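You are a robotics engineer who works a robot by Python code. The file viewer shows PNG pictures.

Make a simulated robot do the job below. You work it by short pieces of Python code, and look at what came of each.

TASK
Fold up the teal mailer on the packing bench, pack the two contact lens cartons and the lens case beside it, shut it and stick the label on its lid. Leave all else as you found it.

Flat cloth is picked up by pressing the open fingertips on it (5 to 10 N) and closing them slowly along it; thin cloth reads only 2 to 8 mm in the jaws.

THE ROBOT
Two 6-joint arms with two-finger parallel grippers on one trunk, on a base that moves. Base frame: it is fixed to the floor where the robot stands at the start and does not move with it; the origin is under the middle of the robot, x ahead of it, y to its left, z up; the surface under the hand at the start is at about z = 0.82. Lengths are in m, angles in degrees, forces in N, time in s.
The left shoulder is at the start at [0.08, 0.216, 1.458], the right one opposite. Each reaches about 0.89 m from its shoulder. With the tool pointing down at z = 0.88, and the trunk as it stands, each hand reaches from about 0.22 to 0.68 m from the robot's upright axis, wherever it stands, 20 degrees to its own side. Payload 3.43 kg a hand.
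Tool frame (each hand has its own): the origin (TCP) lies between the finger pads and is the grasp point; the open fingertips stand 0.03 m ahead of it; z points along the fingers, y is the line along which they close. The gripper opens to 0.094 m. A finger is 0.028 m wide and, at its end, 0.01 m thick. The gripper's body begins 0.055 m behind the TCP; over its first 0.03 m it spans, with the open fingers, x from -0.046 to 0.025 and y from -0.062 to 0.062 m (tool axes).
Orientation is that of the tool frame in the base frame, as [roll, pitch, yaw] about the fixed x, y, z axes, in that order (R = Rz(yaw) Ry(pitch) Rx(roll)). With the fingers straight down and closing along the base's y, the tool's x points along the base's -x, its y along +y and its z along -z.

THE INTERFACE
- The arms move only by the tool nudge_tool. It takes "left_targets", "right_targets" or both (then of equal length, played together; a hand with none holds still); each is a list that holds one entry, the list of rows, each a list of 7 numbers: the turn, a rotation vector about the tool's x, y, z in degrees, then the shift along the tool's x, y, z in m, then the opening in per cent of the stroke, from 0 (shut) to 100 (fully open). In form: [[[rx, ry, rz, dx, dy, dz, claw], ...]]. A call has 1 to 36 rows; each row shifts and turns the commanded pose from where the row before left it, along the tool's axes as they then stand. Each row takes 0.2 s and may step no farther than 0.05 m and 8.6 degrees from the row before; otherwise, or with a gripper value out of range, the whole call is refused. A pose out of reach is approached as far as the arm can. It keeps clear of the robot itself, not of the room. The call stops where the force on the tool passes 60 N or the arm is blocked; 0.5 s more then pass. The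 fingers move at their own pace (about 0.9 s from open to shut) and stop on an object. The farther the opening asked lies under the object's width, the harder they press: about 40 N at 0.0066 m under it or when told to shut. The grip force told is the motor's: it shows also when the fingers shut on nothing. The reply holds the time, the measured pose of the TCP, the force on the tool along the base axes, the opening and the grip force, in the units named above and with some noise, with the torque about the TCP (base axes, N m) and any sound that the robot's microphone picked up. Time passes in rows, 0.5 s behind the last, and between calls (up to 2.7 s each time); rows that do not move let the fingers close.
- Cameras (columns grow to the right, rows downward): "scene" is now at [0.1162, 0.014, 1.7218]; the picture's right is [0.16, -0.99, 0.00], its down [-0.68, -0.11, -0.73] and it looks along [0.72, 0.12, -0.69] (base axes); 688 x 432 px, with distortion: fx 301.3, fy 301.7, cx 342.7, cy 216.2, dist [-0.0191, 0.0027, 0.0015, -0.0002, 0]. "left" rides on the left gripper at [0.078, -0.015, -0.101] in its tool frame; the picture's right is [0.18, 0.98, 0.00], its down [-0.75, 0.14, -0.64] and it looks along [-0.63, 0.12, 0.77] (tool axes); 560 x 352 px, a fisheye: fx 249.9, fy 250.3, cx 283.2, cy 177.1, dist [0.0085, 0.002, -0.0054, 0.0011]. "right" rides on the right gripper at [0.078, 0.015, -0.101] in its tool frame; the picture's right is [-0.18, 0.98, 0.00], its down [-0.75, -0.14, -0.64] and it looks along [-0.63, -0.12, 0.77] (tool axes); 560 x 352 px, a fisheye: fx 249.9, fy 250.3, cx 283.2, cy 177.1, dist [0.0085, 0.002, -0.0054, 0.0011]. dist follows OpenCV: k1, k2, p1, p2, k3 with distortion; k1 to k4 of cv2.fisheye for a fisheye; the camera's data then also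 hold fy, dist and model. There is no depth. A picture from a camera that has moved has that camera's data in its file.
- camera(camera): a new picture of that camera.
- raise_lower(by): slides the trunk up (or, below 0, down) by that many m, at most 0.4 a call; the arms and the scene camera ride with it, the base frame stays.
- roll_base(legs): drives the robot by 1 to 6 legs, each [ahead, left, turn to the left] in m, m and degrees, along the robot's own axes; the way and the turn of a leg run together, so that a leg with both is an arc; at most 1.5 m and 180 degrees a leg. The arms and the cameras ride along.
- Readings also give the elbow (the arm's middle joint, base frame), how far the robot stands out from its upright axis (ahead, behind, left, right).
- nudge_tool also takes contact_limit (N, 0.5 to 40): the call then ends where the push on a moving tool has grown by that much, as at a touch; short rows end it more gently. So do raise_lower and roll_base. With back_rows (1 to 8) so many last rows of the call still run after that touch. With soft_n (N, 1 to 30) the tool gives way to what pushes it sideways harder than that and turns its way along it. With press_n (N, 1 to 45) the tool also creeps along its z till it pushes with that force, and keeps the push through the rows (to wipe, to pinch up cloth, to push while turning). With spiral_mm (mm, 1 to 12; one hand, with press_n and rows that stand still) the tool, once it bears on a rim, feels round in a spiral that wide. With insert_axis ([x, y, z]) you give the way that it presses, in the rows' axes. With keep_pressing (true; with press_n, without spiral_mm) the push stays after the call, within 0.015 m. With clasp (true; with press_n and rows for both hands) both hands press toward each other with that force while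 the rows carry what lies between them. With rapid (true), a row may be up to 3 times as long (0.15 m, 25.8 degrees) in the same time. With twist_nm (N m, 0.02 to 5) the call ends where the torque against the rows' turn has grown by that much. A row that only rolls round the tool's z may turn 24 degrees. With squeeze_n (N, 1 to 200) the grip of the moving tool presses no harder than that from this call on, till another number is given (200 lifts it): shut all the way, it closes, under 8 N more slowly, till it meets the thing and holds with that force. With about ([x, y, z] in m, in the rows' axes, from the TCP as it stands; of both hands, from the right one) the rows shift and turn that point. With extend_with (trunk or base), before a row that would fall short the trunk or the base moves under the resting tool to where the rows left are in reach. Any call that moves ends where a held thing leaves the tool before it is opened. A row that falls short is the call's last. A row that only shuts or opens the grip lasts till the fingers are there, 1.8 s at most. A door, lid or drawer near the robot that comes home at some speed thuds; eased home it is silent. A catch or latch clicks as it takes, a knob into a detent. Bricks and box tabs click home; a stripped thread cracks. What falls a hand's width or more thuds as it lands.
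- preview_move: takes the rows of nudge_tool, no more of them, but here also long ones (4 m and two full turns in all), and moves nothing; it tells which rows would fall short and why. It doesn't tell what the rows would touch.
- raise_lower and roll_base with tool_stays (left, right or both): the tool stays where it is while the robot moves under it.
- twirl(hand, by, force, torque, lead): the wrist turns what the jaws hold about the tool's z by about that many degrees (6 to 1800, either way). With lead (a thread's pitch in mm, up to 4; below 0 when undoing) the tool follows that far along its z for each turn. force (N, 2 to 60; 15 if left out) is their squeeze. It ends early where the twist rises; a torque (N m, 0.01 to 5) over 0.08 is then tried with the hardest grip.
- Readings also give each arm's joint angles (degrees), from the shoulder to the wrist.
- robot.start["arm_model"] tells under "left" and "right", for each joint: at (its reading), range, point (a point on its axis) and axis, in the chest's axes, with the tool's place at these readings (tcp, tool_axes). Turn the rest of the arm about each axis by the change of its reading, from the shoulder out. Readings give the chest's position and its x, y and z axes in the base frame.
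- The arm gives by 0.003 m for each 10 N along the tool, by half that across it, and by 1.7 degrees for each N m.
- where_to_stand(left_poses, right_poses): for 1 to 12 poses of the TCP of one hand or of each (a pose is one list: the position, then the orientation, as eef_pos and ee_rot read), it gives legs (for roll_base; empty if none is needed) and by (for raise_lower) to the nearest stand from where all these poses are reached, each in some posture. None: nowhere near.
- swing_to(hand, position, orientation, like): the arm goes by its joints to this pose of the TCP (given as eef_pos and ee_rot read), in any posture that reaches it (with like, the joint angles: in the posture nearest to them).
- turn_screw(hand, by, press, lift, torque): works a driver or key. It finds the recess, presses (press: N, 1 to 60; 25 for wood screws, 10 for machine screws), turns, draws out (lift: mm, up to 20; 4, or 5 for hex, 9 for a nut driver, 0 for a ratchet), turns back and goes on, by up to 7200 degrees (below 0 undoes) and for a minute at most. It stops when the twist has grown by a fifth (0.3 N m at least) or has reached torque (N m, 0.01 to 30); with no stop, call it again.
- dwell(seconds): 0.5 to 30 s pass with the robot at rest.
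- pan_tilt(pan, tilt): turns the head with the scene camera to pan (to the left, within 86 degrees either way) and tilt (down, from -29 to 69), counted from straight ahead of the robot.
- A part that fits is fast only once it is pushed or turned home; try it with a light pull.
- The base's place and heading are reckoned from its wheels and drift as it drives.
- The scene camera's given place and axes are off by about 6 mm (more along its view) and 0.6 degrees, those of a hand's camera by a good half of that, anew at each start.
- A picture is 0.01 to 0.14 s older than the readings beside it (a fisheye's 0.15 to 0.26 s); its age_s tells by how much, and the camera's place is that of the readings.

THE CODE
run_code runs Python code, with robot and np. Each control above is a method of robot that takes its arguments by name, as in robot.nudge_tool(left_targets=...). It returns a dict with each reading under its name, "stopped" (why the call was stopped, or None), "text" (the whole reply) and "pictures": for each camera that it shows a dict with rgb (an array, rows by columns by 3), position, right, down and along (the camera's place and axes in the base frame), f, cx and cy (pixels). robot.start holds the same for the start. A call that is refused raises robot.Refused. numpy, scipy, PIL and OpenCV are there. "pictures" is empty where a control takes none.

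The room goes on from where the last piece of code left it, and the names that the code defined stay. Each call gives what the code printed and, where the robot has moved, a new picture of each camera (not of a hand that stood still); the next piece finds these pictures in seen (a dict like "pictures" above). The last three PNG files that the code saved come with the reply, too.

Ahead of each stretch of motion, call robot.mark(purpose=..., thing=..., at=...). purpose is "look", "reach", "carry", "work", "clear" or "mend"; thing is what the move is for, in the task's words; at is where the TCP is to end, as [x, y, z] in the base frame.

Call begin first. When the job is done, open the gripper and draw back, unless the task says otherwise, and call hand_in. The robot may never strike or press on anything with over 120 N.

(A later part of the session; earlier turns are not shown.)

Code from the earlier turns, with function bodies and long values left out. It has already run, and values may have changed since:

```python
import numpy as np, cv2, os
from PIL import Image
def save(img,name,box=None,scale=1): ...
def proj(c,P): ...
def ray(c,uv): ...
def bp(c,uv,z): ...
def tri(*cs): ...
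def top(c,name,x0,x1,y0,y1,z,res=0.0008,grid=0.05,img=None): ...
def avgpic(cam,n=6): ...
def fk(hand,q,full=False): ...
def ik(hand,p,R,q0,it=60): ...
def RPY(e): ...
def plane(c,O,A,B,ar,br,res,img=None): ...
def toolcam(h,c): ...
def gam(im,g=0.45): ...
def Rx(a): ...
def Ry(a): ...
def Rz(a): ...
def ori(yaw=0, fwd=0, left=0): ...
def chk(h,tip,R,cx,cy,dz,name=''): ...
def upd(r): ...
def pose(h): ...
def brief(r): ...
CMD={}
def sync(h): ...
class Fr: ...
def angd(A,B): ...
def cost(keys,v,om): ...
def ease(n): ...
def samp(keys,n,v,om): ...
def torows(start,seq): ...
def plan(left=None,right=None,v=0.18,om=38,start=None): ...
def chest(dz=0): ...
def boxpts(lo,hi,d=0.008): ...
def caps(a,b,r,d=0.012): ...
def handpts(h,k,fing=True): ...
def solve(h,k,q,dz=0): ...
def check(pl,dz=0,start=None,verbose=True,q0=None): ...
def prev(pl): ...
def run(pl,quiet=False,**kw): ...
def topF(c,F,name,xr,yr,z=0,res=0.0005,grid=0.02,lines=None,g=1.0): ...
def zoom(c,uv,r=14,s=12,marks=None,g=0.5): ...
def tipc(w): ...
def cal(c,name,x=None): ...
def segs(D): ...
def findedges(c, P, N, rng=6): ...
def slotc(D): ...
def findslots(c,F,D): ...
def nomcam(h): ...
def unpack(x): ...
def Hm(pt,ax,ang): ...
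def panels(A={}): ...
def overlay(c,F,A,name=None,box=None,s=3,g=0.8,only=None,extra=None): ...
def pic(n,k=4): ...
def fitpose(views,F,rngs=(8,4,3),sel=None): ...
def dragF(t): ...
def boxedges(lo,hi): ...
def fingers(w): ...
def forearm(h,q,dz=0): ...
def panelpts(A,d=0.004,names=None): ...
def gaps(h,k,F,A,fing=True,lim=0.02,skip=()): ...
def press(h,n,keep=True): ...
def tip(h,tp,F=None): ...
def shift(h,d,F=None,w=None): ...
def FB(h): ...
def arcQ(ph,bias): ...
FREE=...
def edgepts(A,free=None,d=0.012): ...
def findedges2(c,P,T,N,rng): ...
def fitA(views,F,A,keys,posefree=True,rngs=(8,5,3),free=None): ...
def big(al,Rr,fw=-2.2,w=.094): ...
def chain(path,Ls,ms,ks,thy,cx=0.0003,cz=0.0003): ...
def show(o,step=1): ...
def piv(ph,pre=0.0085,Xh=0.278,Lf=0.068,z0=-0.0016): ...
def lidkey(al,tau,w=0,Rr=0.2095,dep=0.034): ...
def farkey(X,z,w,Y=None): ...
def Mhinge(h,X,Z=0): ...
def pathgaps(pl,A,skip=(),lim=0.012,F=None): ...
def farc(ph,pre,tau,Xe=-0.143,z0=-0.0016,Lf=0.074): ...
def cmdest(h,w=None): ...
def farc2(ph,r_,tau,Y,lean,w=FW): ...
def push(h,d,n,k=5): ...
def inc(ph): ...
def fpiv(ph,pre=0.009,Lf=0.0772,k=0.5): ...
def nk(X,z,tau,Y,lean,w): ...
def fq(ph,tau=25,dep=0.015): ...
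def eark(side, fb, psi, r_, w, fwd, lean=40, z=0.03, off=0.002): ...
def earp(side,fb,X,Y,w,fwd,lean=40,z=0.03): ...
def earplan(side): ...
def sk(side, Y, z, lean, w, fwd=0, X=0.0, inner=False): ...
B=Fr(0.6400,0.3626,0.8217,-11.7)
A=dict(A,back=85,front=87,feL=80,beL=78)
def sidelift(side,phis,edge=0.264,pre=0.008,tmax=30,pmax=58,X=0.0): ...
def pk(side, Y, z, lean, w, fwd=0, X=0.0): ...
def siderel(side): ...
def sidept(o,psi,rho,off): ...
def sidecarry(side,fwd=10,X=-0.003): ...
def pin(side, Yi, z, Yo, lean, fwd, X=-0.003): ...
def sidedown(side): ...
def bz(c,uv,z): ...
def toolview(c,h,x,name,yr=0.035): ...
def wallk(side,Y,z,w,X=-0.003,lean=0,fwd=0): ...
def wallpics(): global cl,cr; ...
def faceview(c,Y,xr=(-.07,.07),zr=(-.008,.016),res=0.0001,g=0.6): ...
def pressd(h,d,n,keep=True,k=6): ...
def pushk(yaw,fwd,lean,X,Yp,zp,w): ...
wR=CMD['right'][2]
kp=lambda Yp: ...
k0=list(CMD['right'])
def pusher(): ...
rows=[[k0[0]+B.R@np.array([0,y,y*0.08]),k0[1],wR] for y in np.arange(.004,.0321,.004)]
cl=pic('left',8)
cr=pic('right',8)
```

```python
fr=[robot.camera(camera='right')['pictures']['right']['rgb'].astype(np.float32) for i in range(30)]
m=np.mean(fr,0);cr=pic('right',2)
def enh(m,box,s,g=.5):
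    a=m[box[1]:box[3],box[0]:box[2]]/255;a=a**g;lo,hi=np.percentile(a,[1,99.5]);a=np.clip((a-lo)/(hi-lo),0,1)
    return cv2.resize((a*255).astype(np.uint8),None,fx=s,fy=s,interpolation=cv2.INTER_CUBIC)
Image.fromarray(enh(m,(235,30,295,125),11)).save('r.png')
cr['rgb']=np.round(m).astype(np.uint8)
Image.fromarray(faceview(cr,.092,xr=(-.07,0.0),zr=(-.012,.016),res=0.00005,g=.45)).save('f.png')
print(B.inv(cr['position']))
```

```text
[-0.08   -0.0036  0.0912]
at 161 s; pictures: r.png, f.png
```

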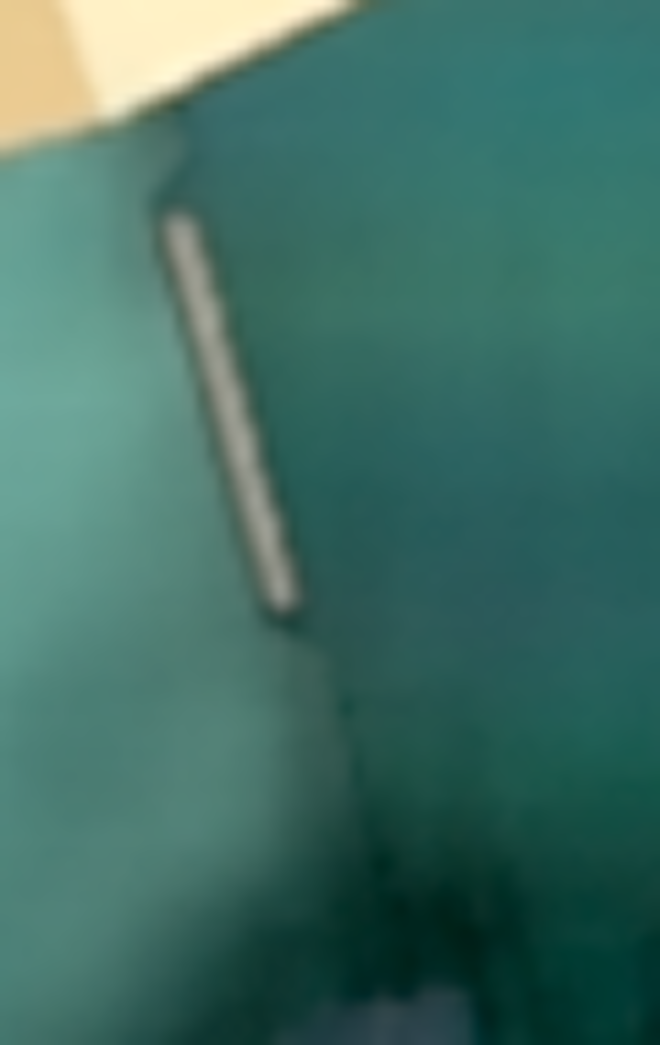

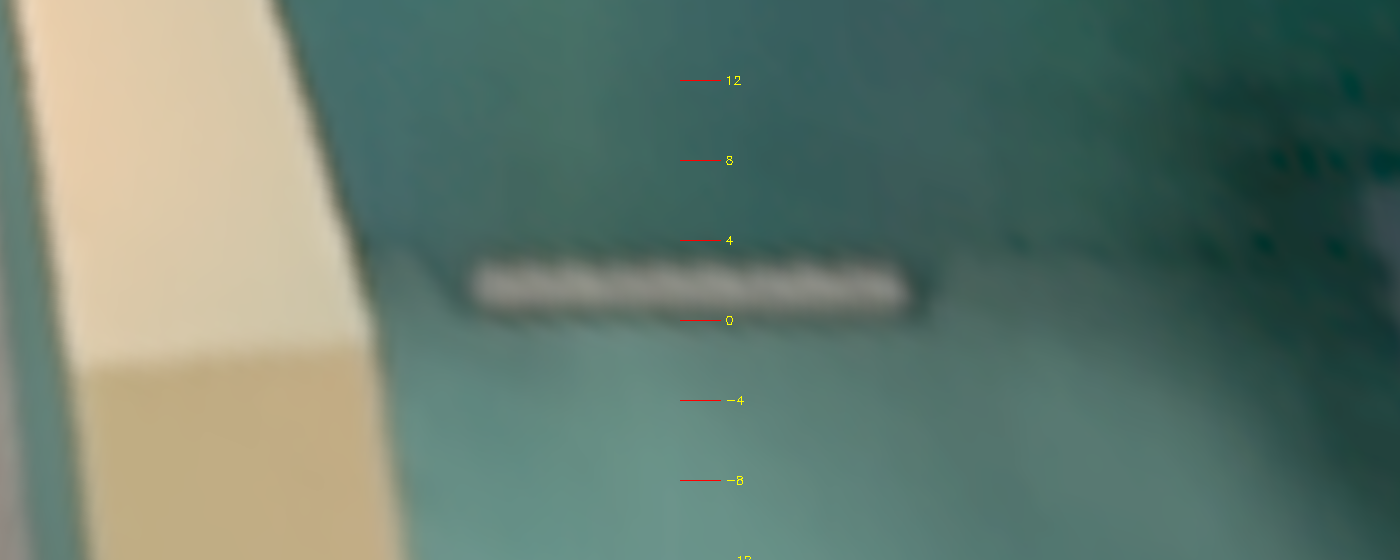

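```python
robot.mark(purpose='work',thing='mailer left inner panel',at=[float(x) for x in CMD['right'][0]+B.R@np.array([0,.006,0])])
r=pressd('left',[0,0,-1],22,k=3)
r=pressd('right',[0,1,0],15,keep=False,k=6)
print(FB('left'),FB('right'),tip('left',(0,0,.03)),pusher())
```

```text
t 161.5 stopped: None
  left [0.6578, 0.4588, 0.9273] [169.5, 0.0, 168.5] F [-6.0, 0.9, 22.8] T [0.2, -0.01, 0.05] w 0.0 28.9 q [-11.2, -3.6, 0.0, 98.8, -10.5, -95.6, 1.1]
  right [0.6546, 0.4244, 0.8563] [123.8, 2.5, 163.4] F [-0.4, -4.9, 0.7] T [-0.01, -0.01, 0.04] w 0.0093 0.2 q [-35.7, 7.3, 0.0, 56.2, 67.9, -33.7, -0.7]
  >> left joints allow a turn about the tool's z of: [170.0, -170.0]
  chest z 1.4991
t 162.9 stopped: None
  left [0.6583, 0.4591, 0.9273] [169.2, 0.0, 168.5] F [-4.2, 4.8, 24.0] T [0.31, -0.04, -0.02] w 0.0 29.0 q [-11.1, -3.7, 0.0, 98.7, -10.7, -95.4, 0.9]
  right [0.6555, 0.4273, 0.8557] [123.9, 2.4, 163.1] F [-2.6, -13.1, 3.2] T [0.01, 0.06, 0.03] w 0.0085 0.2 q [-36.1, 7.8, 0.0, 55.4, 68.1, -33.3, -0.7]
  >> right joints allow a turn about the tool's z of: [170.0, -170.0]
  chest z 1.4993
[-5.0861  3.8486 24.    ] [  0.1105 -13.3551   3.2   ] [-0.0017  0.1038  0.0761] [-0.0087  0.1007  0.0289]
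at 163 s; pictures: scene
```

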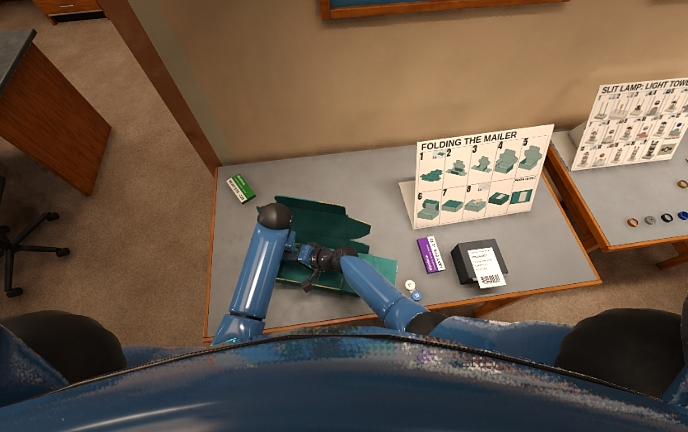

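```python
def tabpics():
    global cl,cr
    cl=pic('left',8);cr=pic('right',16)
    Image.fromarray(faceview(cr,.101,xr=(-.07,0.0),zr=(-.012,.016),res=0.00005,g=.45)).save('f.png')
    save(gam(cl['rgb'],0.6),'l0.png',(200,0,380,180),5)
tabpics()
```

```text
at 163 s; pictures: f.png, l0.png
```

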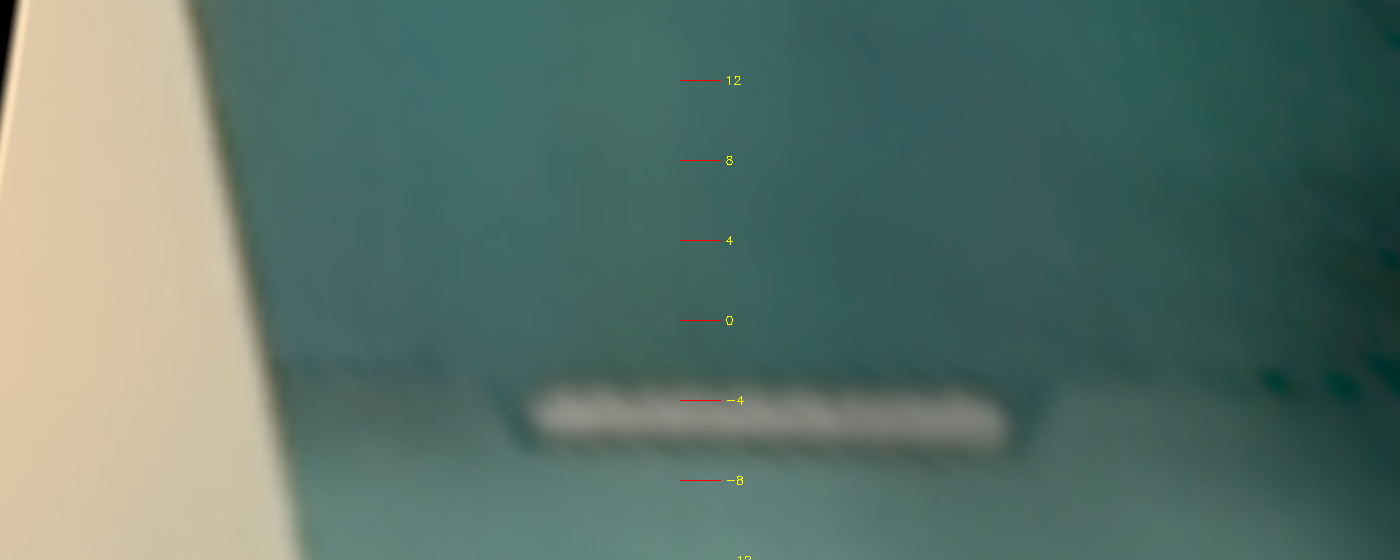

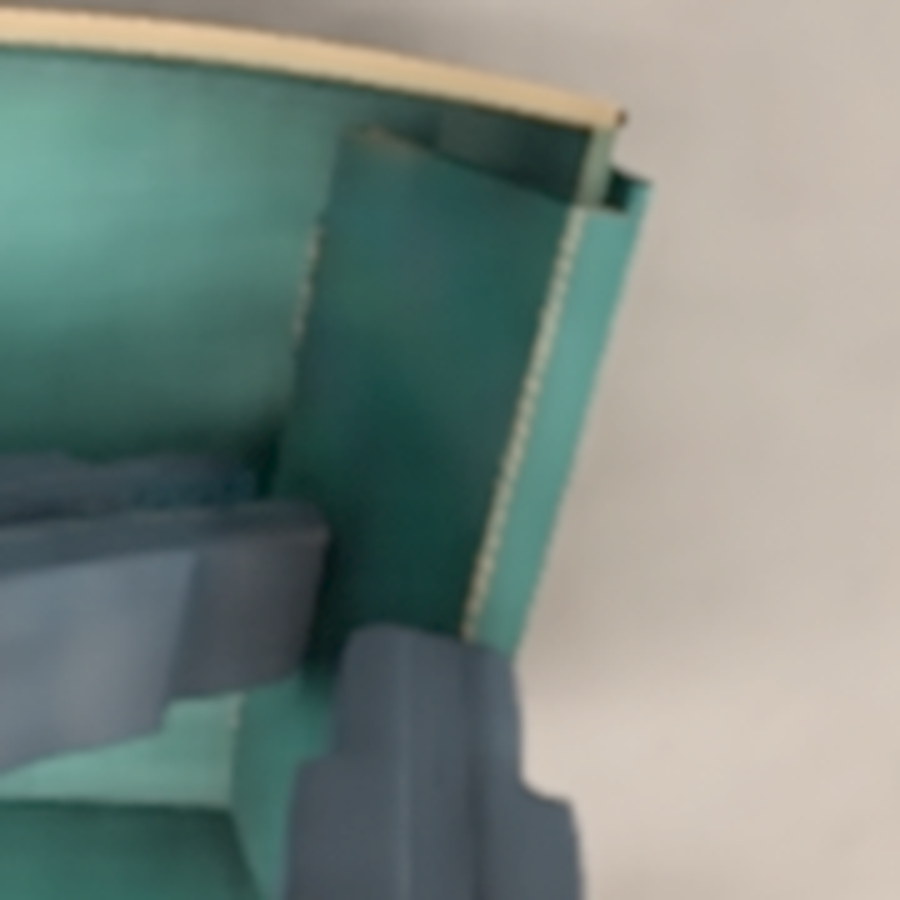

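```python
p,R=pose('right');cmdest('right',wR);print(B.inv(CMD['right'][0])-B.inv(p))
k=[p+B.R@np.array([0,.0005,0]),CMD['right'][1],wR]
r=run({'right':[k]},quiet=True)
r=pressd('left',[0,0,-1],9,k=4)
print(FB('left'),FB('right'),tip('left',(0,0,.03)),pusher())
```

```text
[-0.      0.004  -0.0009]
t 164.3 stopped: None
  left [0.6586, 0.4596, 0.926] [169.6, -0.1, 168.5] F [-0.9, 3.2, 8.1] T [0.14, -0.12, 0.03] w 0.0 29.4 q [-11.0, -3.7, 0.0, 99.1, -10.4, -95.6, 0.9]
  right [0.6559, 0.4275, 0.8557] [123.8, 2.3, 163.4] F [-2.5, -6.2, 2.7] T [0.08, 0.04, 0.09] w 0.0089 0.1 q [-36.0, 7.6, 0.0, 55.8, 68.2, -33.7, -0.8]
  >> left joints allow a turn about the tool's z of: [170.0, -170.0]
  chest z 1.4994
[-1.5302  2.951   8.1   ] [-1.1908 -6.5781  2.7   ] [-0.0015  0.1042  0.0748] [-0.0085  0.101   0.029 ]
at 164 s; pictures: scene
```

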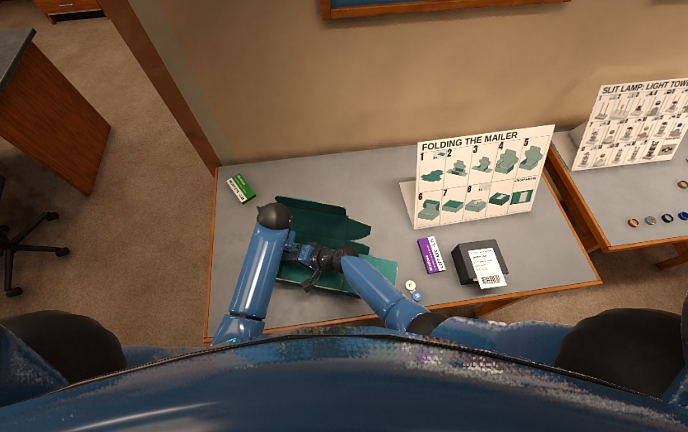

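```python
tabpics()
```

```text
at 164 s; pictures: f.png, l0.png
```

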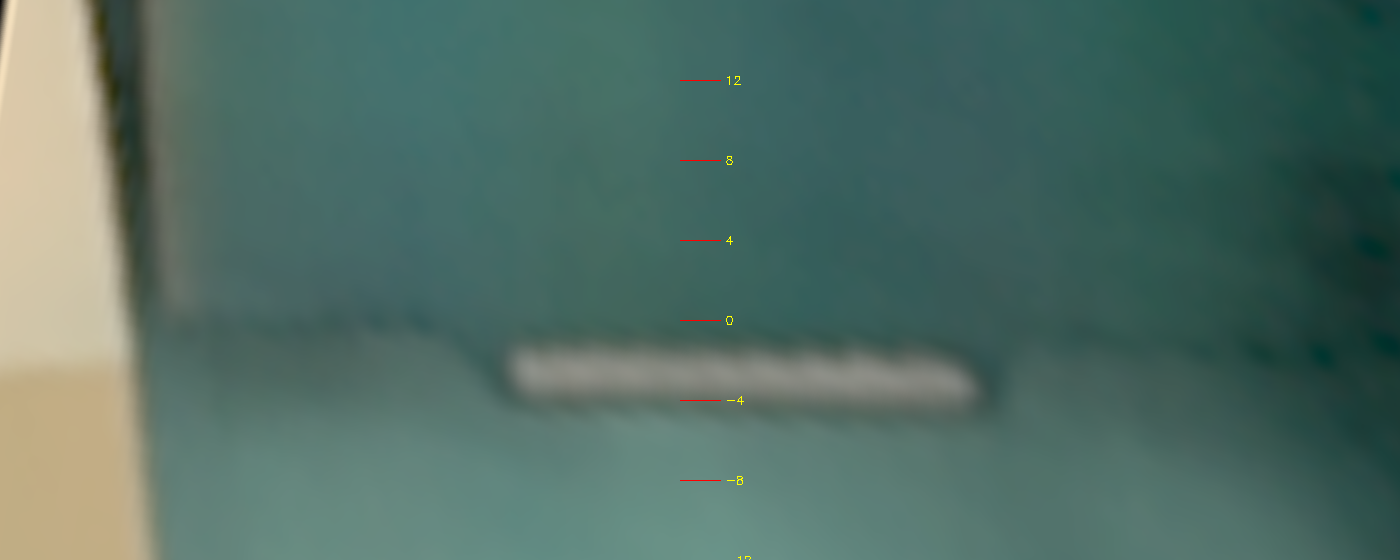

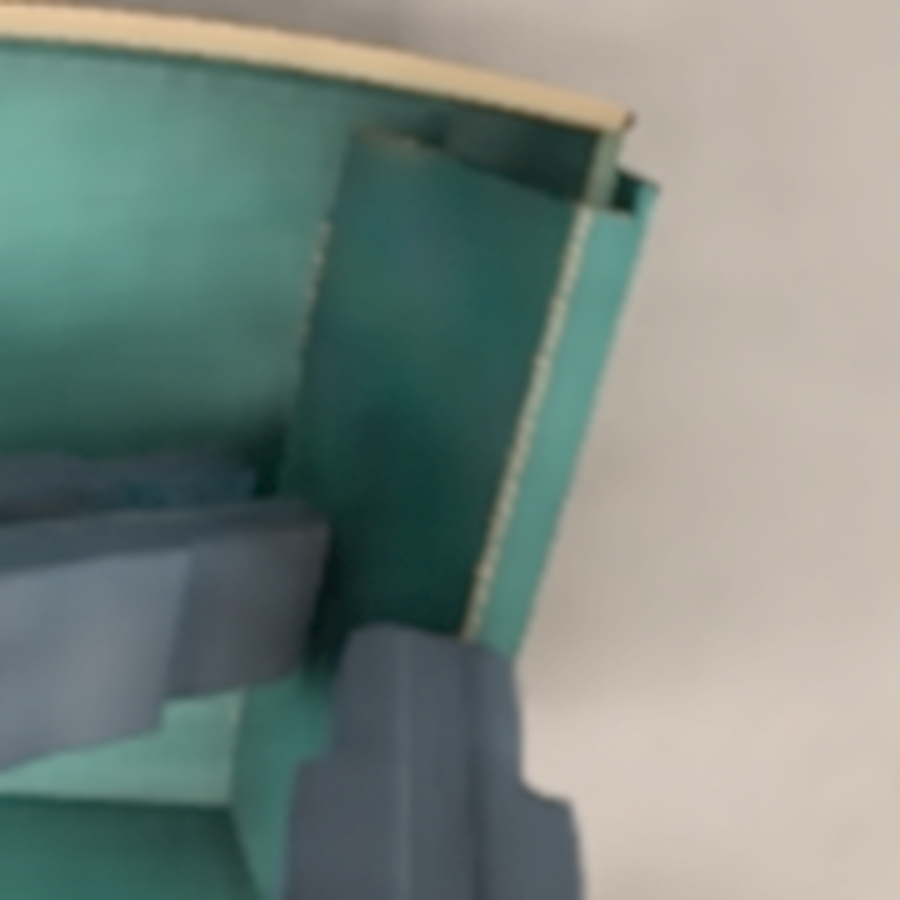

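```python
r=pressd('left',[0,0,-1],3,k=3)
ks=[shift('right',[0,.001,.002]),shift('right',[0,.002,.004]),shift('right',[0,.003,.005])]
r=run({'right':ks},quiet=False)
print(FB('left'),FB('right'),tip('left',(0,0,.03)),pusher())
```

```text
t 165.1 stopped: None
  left [0.6596, 0.4605, 0.9274] [169.7, -0.1, 168.5] F [0.8, 2.6, 4.7] T [0.09, -0.08, 0.04] w 0.0 29.1 q [-10.9, -3.7, 0.0, 99.2, -10.3, -95.8, 0.8]
  right [0.6555, 0.4262, 0.8559] [123.8, 2.3, 163.5] F [-2.2, -6.2, 3.7] T [0.14, 0.04, 0.09] w 0.009 0.1 q [-36.0, 7.7, 0.0, 55.8, 68.3, -33.6, -0.9]
  >> left joints allow a turn about the tool's z of: [170.0, -170.0]
  chest z 1.4987
t 166.1 stopped: None
  left [0.6601, 0.4602, 0.9278] [169.8, -0.1, 168.5] F [0.1, 2.4, 1.8] T [0.07, -0.06, 0.05] w 0.0 29.1 q [-11.0, -3.7, 0.0, 99.3, -10.2, -96.0, 0.8]
  right [0.6591, 0.4329, 0.8602] [123.9, 2.4, 163.4] F [-1.6, -1.4, -1.8] T [-0.09, 0.02, 0.03] w 0.0088 0.0 q [-36.6, 7.7, 0.0, 56.8, 66.4, -33.4, 1.5]
  >> right joints allow a turn about the tool's z of: [170.0, -170.0]
  chest z 1.4985
  err right [ 0.0029  0.0022 -0.0005] 0.37
[-0.3888  2.3704  1.8   ] [-1.2829 -1.6954 -1.8   ] [-0.0002  0.105   0.0766] [-0.0065  0.1069  0.0334]
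at 166 s; pictures: scene, right
```

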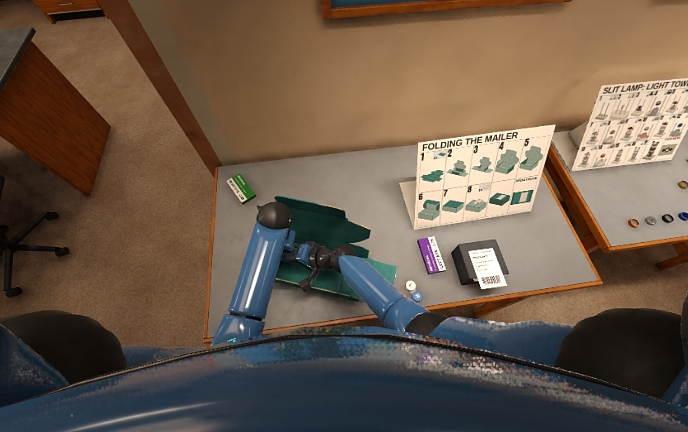

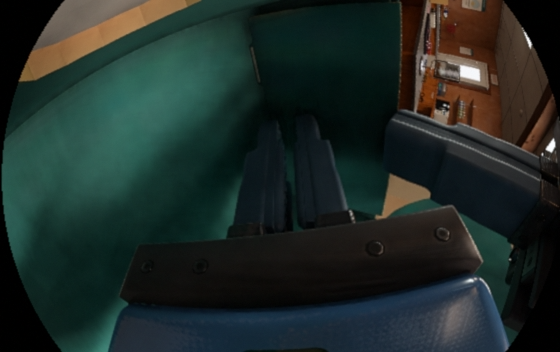

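```python
tabpics()
```

```text
at 166 s; pictures: f.png, l0.png
```

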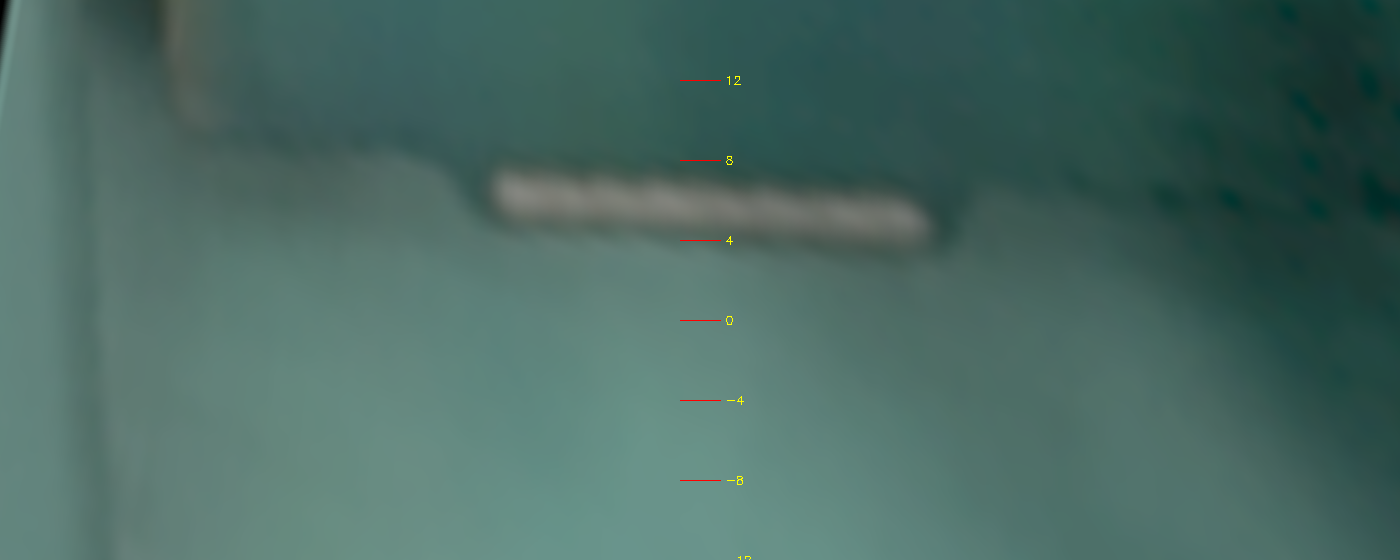

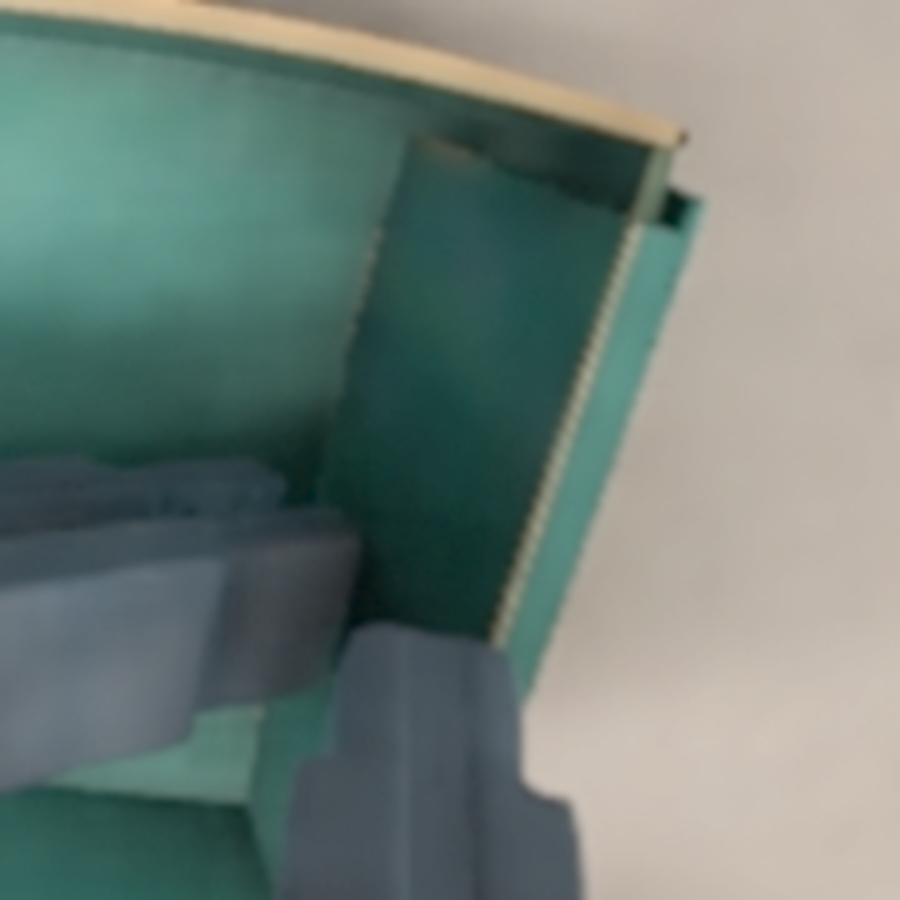

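```python
cs=pic('scene',8)
B0=Fr(B.o[0]+.001,B.o[1]+.008,B.o[2],-15.5)
A.update(oL=88,sL=85,iL=86)
overlay(cs,B0,A,'s0.png',box=(230,180,420,315),s=5)
fr_={k:v for k,v in FREE.items() if k in('tuck','dL','dR','front','iR','feR','beR')}
B1,A1=fitA([cs,cl],B0,A,['back','lid','front'],free=fr_)
overlay(cs,B1,A1,'s.png',box=(230,180,420,315),s=5)
overlay(cl,B1,A1,'l.png',s=2.5)
```

```text
n [28, 0] rms 0.45 Fr(0.6393,0.3720,0.8217,-16.13) {'back': 84.4, 'lid': 2.8, 'front': 83.5}
at 166 s; pictures: s0.png, s.png, l.png
```

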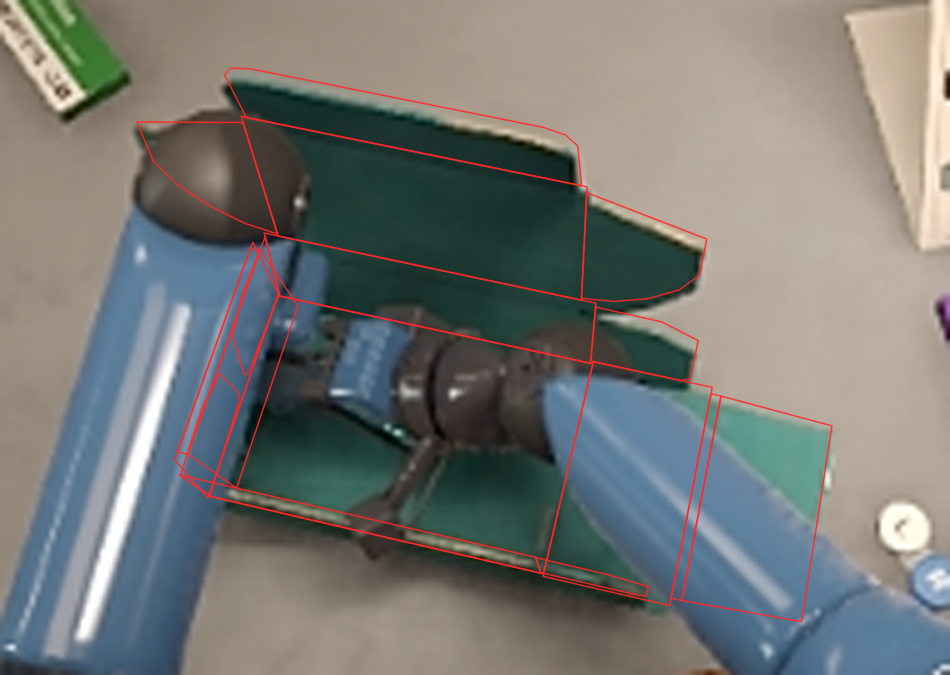

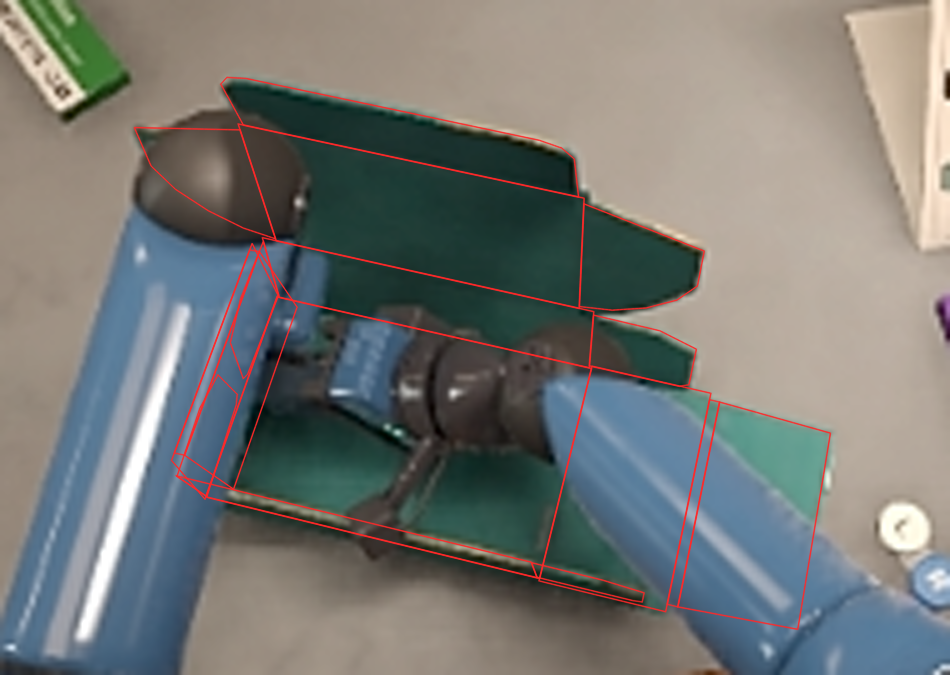

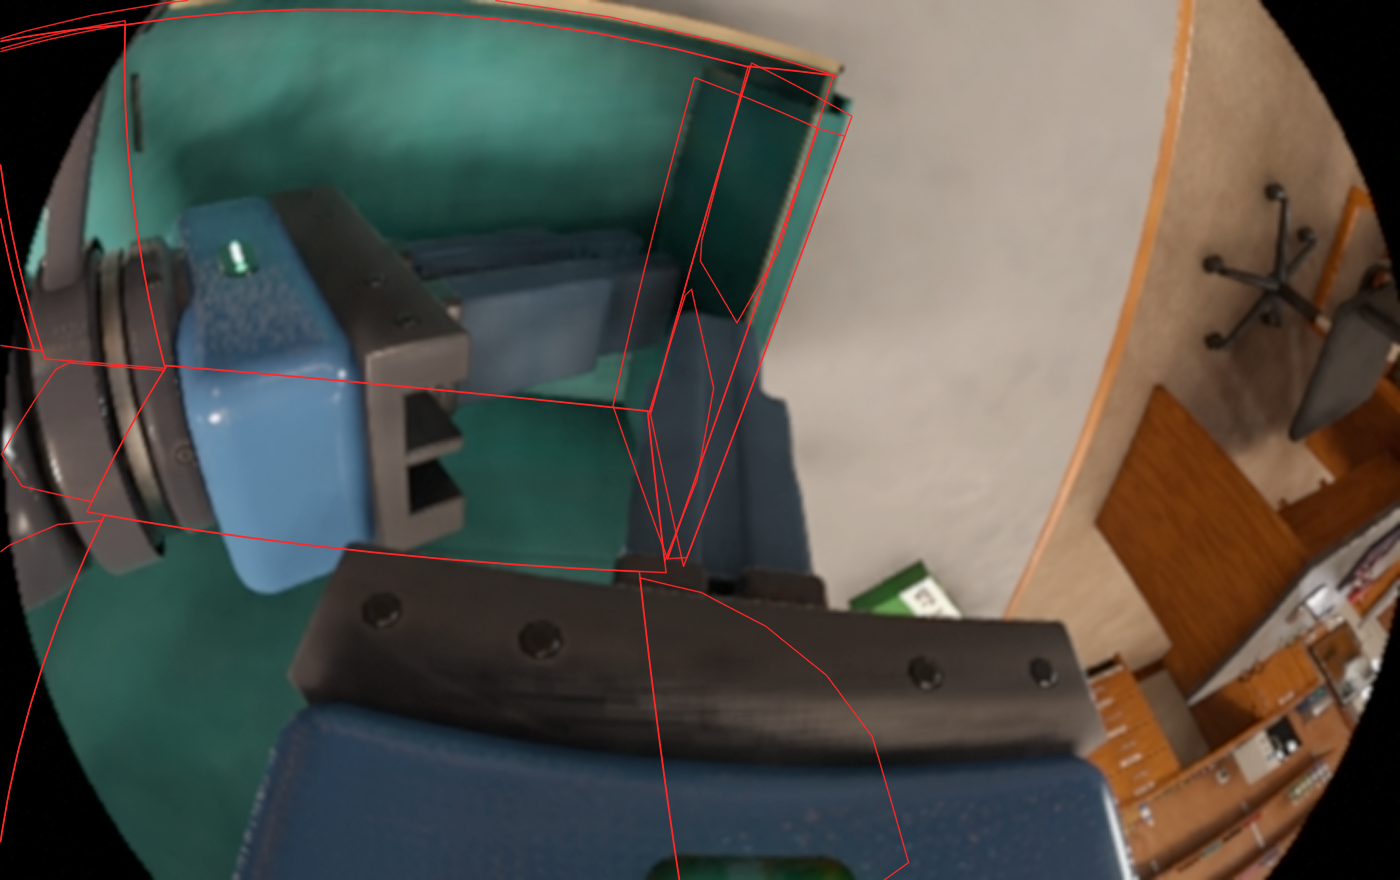

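```python
B=Fr(0.6371,0.3726,0.8217,-16.1);A.update(back=84.4,lid=2.8,front=83.5)
sync('right');sync('left');CMD['left'][2]=0.0;CMD['right'][2]=wR
print(tip('left',(0,0,.03)),pusher())
def footk(side,Yi,z,w,lean=-8,X=-.003): return B.key([X,side*Yi,z],ori(0,0,-lean*side),w,(0,-side*w/2,.03))
kr=[B.key([-.006,.045,.026],ori(0,7,48),wR,(0,0,.03)),B.key([-.006,-.015,.018],ori(0,7,27),wR,(0,0,.03)),B.key([-.006,-.025,.009],ori(0,7,24),wR,(0,0,.03))]
kl=[wallk(1,.100,.088,.004,lean=-10),footk(1,.083,.086,.04),footk(1,.0845,.06,.04),footk(1,.086,.012,.04)]
pr=plan(right=kr,v=0.13,om=30)['right'];pll=plan(left=kl,v=0.09)['left']
print(len(pr),len(pll))
def both(a,b,da=0,db=0):
    a=[CMD['left']]*da+a;b=[CMD['right']]*db+b;n=max(len(a),len(b))
    return {'left':a+[a[-1]]*(n-len(a)),'right':b+[b[-1]]*(n-len(b))}
pl=both(pll,pr,da=2);check(pl);pathgaps(pl,A,lim=.01);prev(pl)
```

```text
[-0.0027  0.0958  0.0766] [-0.0091  0.0973  0.0334]
7 8
rows 10 hand gap (np.float64(0.025), 0) body z {'left': (np.float64(0.094), 9), 'right': (np.float64(0.033), 0)} unreach [] dq {'left': 4, 'right': 15} q end {'left': array([ -8.,  -3.,   0.,  88.,  -8., -84.,  -5.]), 'right': array([-39.,  -3.,   0.,  83.,  10., -57.,  51.])}
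  gaps left {'oL': (0.003, 0), 'sL': (0.001, 1), 'iL': (0.001, 0)}
  gaps right {'iL': (0.009, 0), 'floor': (0.002, 9)}
every row is in reach
at 166 s; pictures: scene
```

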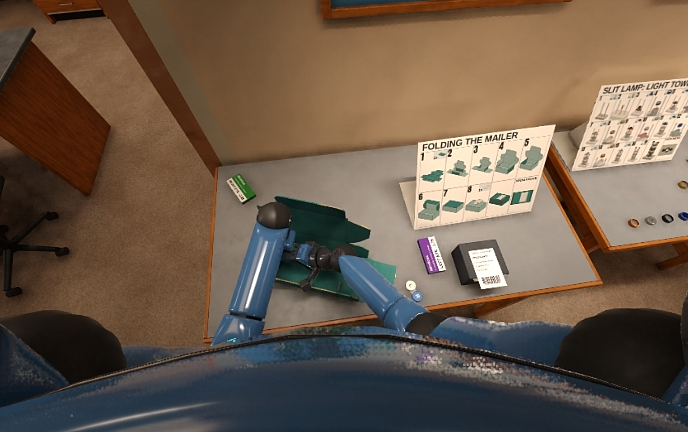

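```python
a=[wallk(1,.097,.084,0.0,lean=-10),wallk(1,.101,.090,.04,lean=-9),footk(1,.083,.088,.04),footk(1,.083,.086,.04)]
st=dict(CMD);st['left']=a[-1]
a+=plan(left=[footk(1,.0845,.06,.04),footk(1,.086,.013,.04)],v=0.075,start=st)['left']
pl=both(a,pr);check(pl)
robot.mark(purpose='mend',thing='mailer left inner panel',at=[float(x) for x in a[-1][0]])
r=run(pl)
r=press('right',30)
print(FB('left'),FB('right'),tip('left',(0,-.02,.03)),tip('right',(0,0,.03)))
```

```text
rows 10 hand gap (np.float64(0.032), 0) body z {'left': (np.float64(0.095), 9), 'right': (np.float64(0.033), 0)} unreach [] dq {'left': 3, 'right': 15} q end {'left': array([ -8.,  -3.,   0.,  88.,  -8., -84.,  -5.]), 'right': array([-39.,  -3.,   0.,  83.,  10., -57.,  51.])}
t 169.1 stopped: None
  left [0.6596, 0.471, 0.867] [171.9, 0.0, 163.4] F [-0.6, 0.0, 0.3] T [0.04, 0.01, 0.03] w 0.0401 0.1 q [-7.8, -3.5, 0.0, 88.5, -8.0, -84.1, -5.6]
  right [0.616, 0.3396, 0.859] [155.8, 6.4, 160.9] F [-0.2, 0.0, 0.3] T [-0.01, 0.02, 0.02] w 0.0091 0.0 q [-39.5, -3.0, 0.0, 83.1, 9.8, -56.8, 51.1]
  >> left joints allow a turn about the tool's z of: [160.0, -170.0]
  >> right joints allow a turn about the tool's z of: [120.0, -220.0]
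  chest z 1.4985
  err left [-0.0028 -0.0001 -0.0002] 0.51
  err right [-0.0015 -0.      0.0011] 0.14
t 170.7 stopped: None
  left [0.6577, 0.4698, 0.8679] [171.8, 0.1, 163.4] F [-1.4, -1.0, -0.6] T [-0.01, -0.01, -0.01] w 0.0401 0.1 q [-7.8, -3.5, 0.0, 88.3, -8.0, -84.0, -5.6]
  right [0.6161, 0.3385, 0.8544] [155.4, 6.3, 161.0] F [-4.7, -4.4, 29.6] T [-0.06, 0.42, 0.04] w 0.0084 0.1 q [-39.1, -2.5, 0.0, 81.5, 10.6, -55.7, 50.2]
  >> right joints allow a turn about the tool's z of: [120.0, -220.0]
  chest z 1.4998
[-1.0678 -1.349  -0.6   ] [-3.2955 -5.5308 29.6   ] [-0.0072  0.0836  0.0137] [-0.0071 -0.0263  0.0056]
at 171 s; pictures: scene, right, left
```

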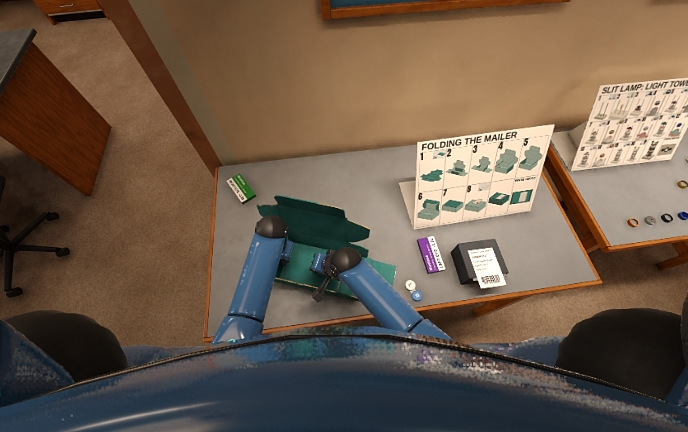

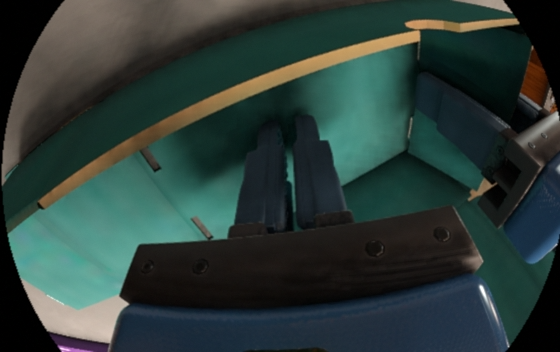

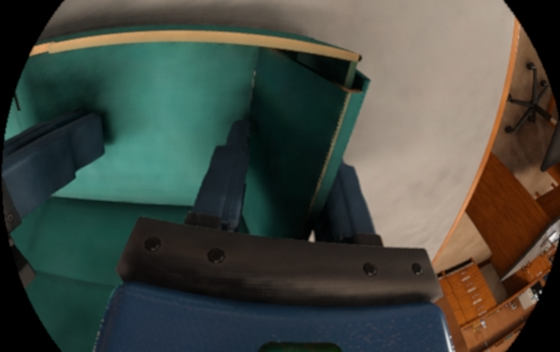

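```python
cl=pic('left',8);cr=pic('right',12)
Image.fromarray(faceview(cr,.101,zr=(-.016,.024),g=.5)).save('f.png')
overlay(cl,B,A,'l.png',box=(160,0,420,260),s=4,only=('oL','sL','iL','front','floor'),g=.6)
```

```text
at 171 s; pictures: f.png, l.png
```

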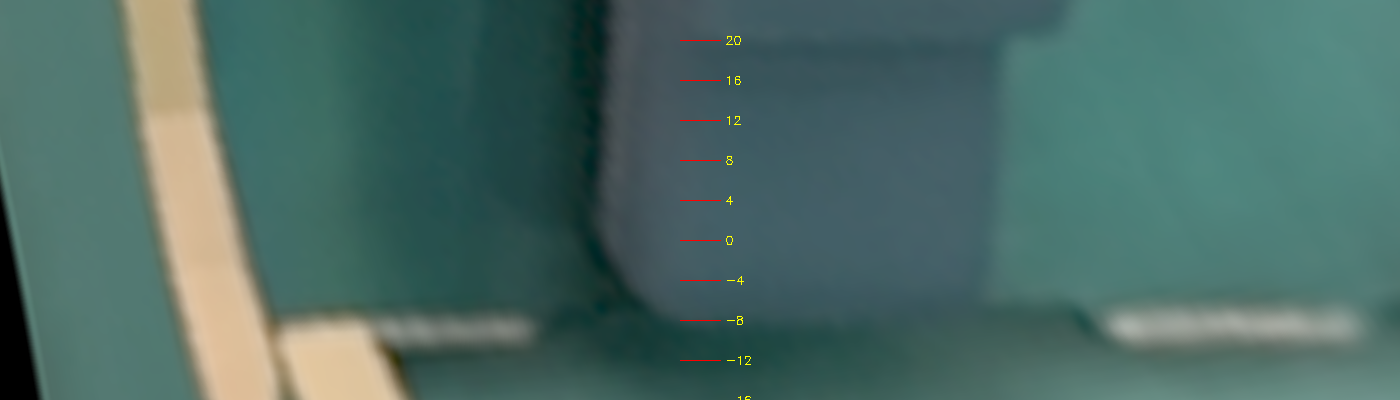

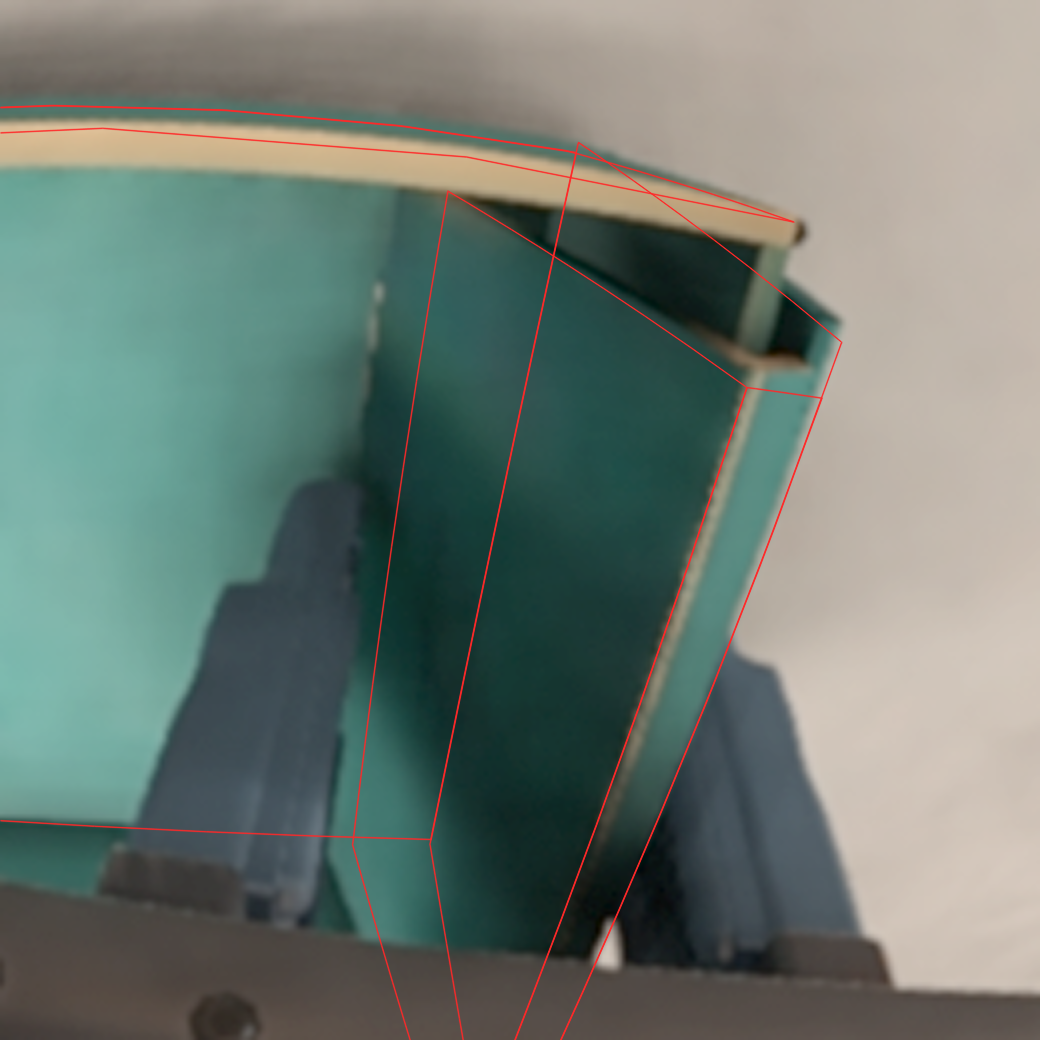

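```python
sync('left');k0=list(CMD['left'])
ys=[.004,.008,.011,.013,.0145,.016,.0175,.019,.0205,.022,.0235,.025]
rows=[[k0[0]+B.R@np.array([0,y,-max(0,y-.008)*.3]),k0[1],.04] for y in ys]
robot.mark(purpose='work',thing='mailer left inner panel',at=[float(x) for x in rows[-1][0]])
r=run({'left':rows},contact_limit=14);print(FB('left'),FB('right'),tip('left',(0,-.02,.03)))
```

```text
t 173.9 stopped: stopped in row 12 (left hand): the force on the tool changed by as much as was asked; the commanded pose now lies on the row's line, as far along as the tool got
  left [0.663, 0.4886, 0.8656] [172.7, 0.0, 163.8] F [-0.4, -6.1, -1.2] T [-0.17, 0.01, 0.06] w 0.0406 2.3 q [-4.0, -2.9, 0.0, 87.2, -7.1, -83.3, -9.2]
  right [0.6161, 0.3384, 0.8544] [155.3, 6.3, 161.0] F [-2.9, -3.4, 29.8] T [0.0, 0.38, 0.05] w 0.0083 0.2 q [-39.1, -2.5, 0.0, 81.5, 10.7, -55.6, 50.2]
  >> left joints allow a turn about the tool's z of: [160.0, -180.0]
  >> stopped in row 12 (left hand): the force on the tool changed by as much as was asked; the commanded pose now lies on the row's line, as far along as the tool got
  chest z 1.4985
  err left [0. 0. 0.] 0.0
[ 1.3073 -5.9717 -1.2   ] [-1.8434 -4.0709 29.8   ] [-0.0073  0.1026  0.0116]
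at 174 s; pictures: scene, left
```

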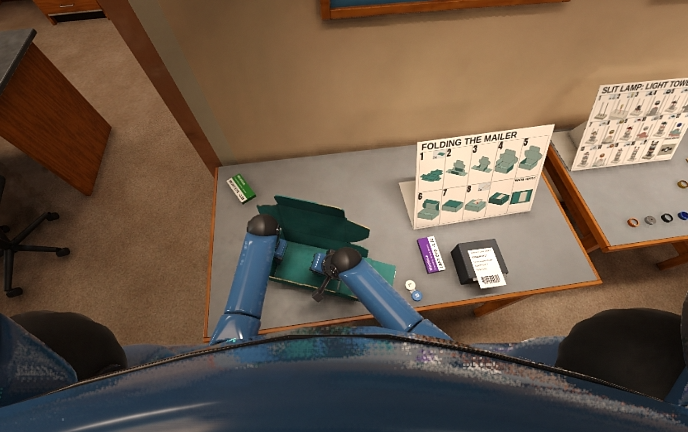

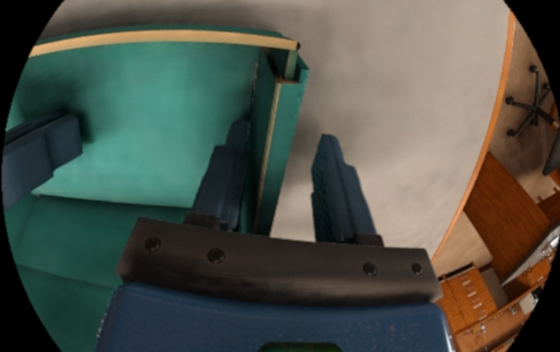

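```python
def footpics():
    global cl,cr
    cl=pic('left',12);cr=pic('right',16)
    Image.fromarray(faceview(cr,.101,zr=(-.012,.016),g=.5)).save('f.png')
    save(gam(cl['rgb'],0.5),'l0.png',(220,30,370,180),7)
footpics()
```

```text
at 174 s; pictures: f.png, l0.png
```

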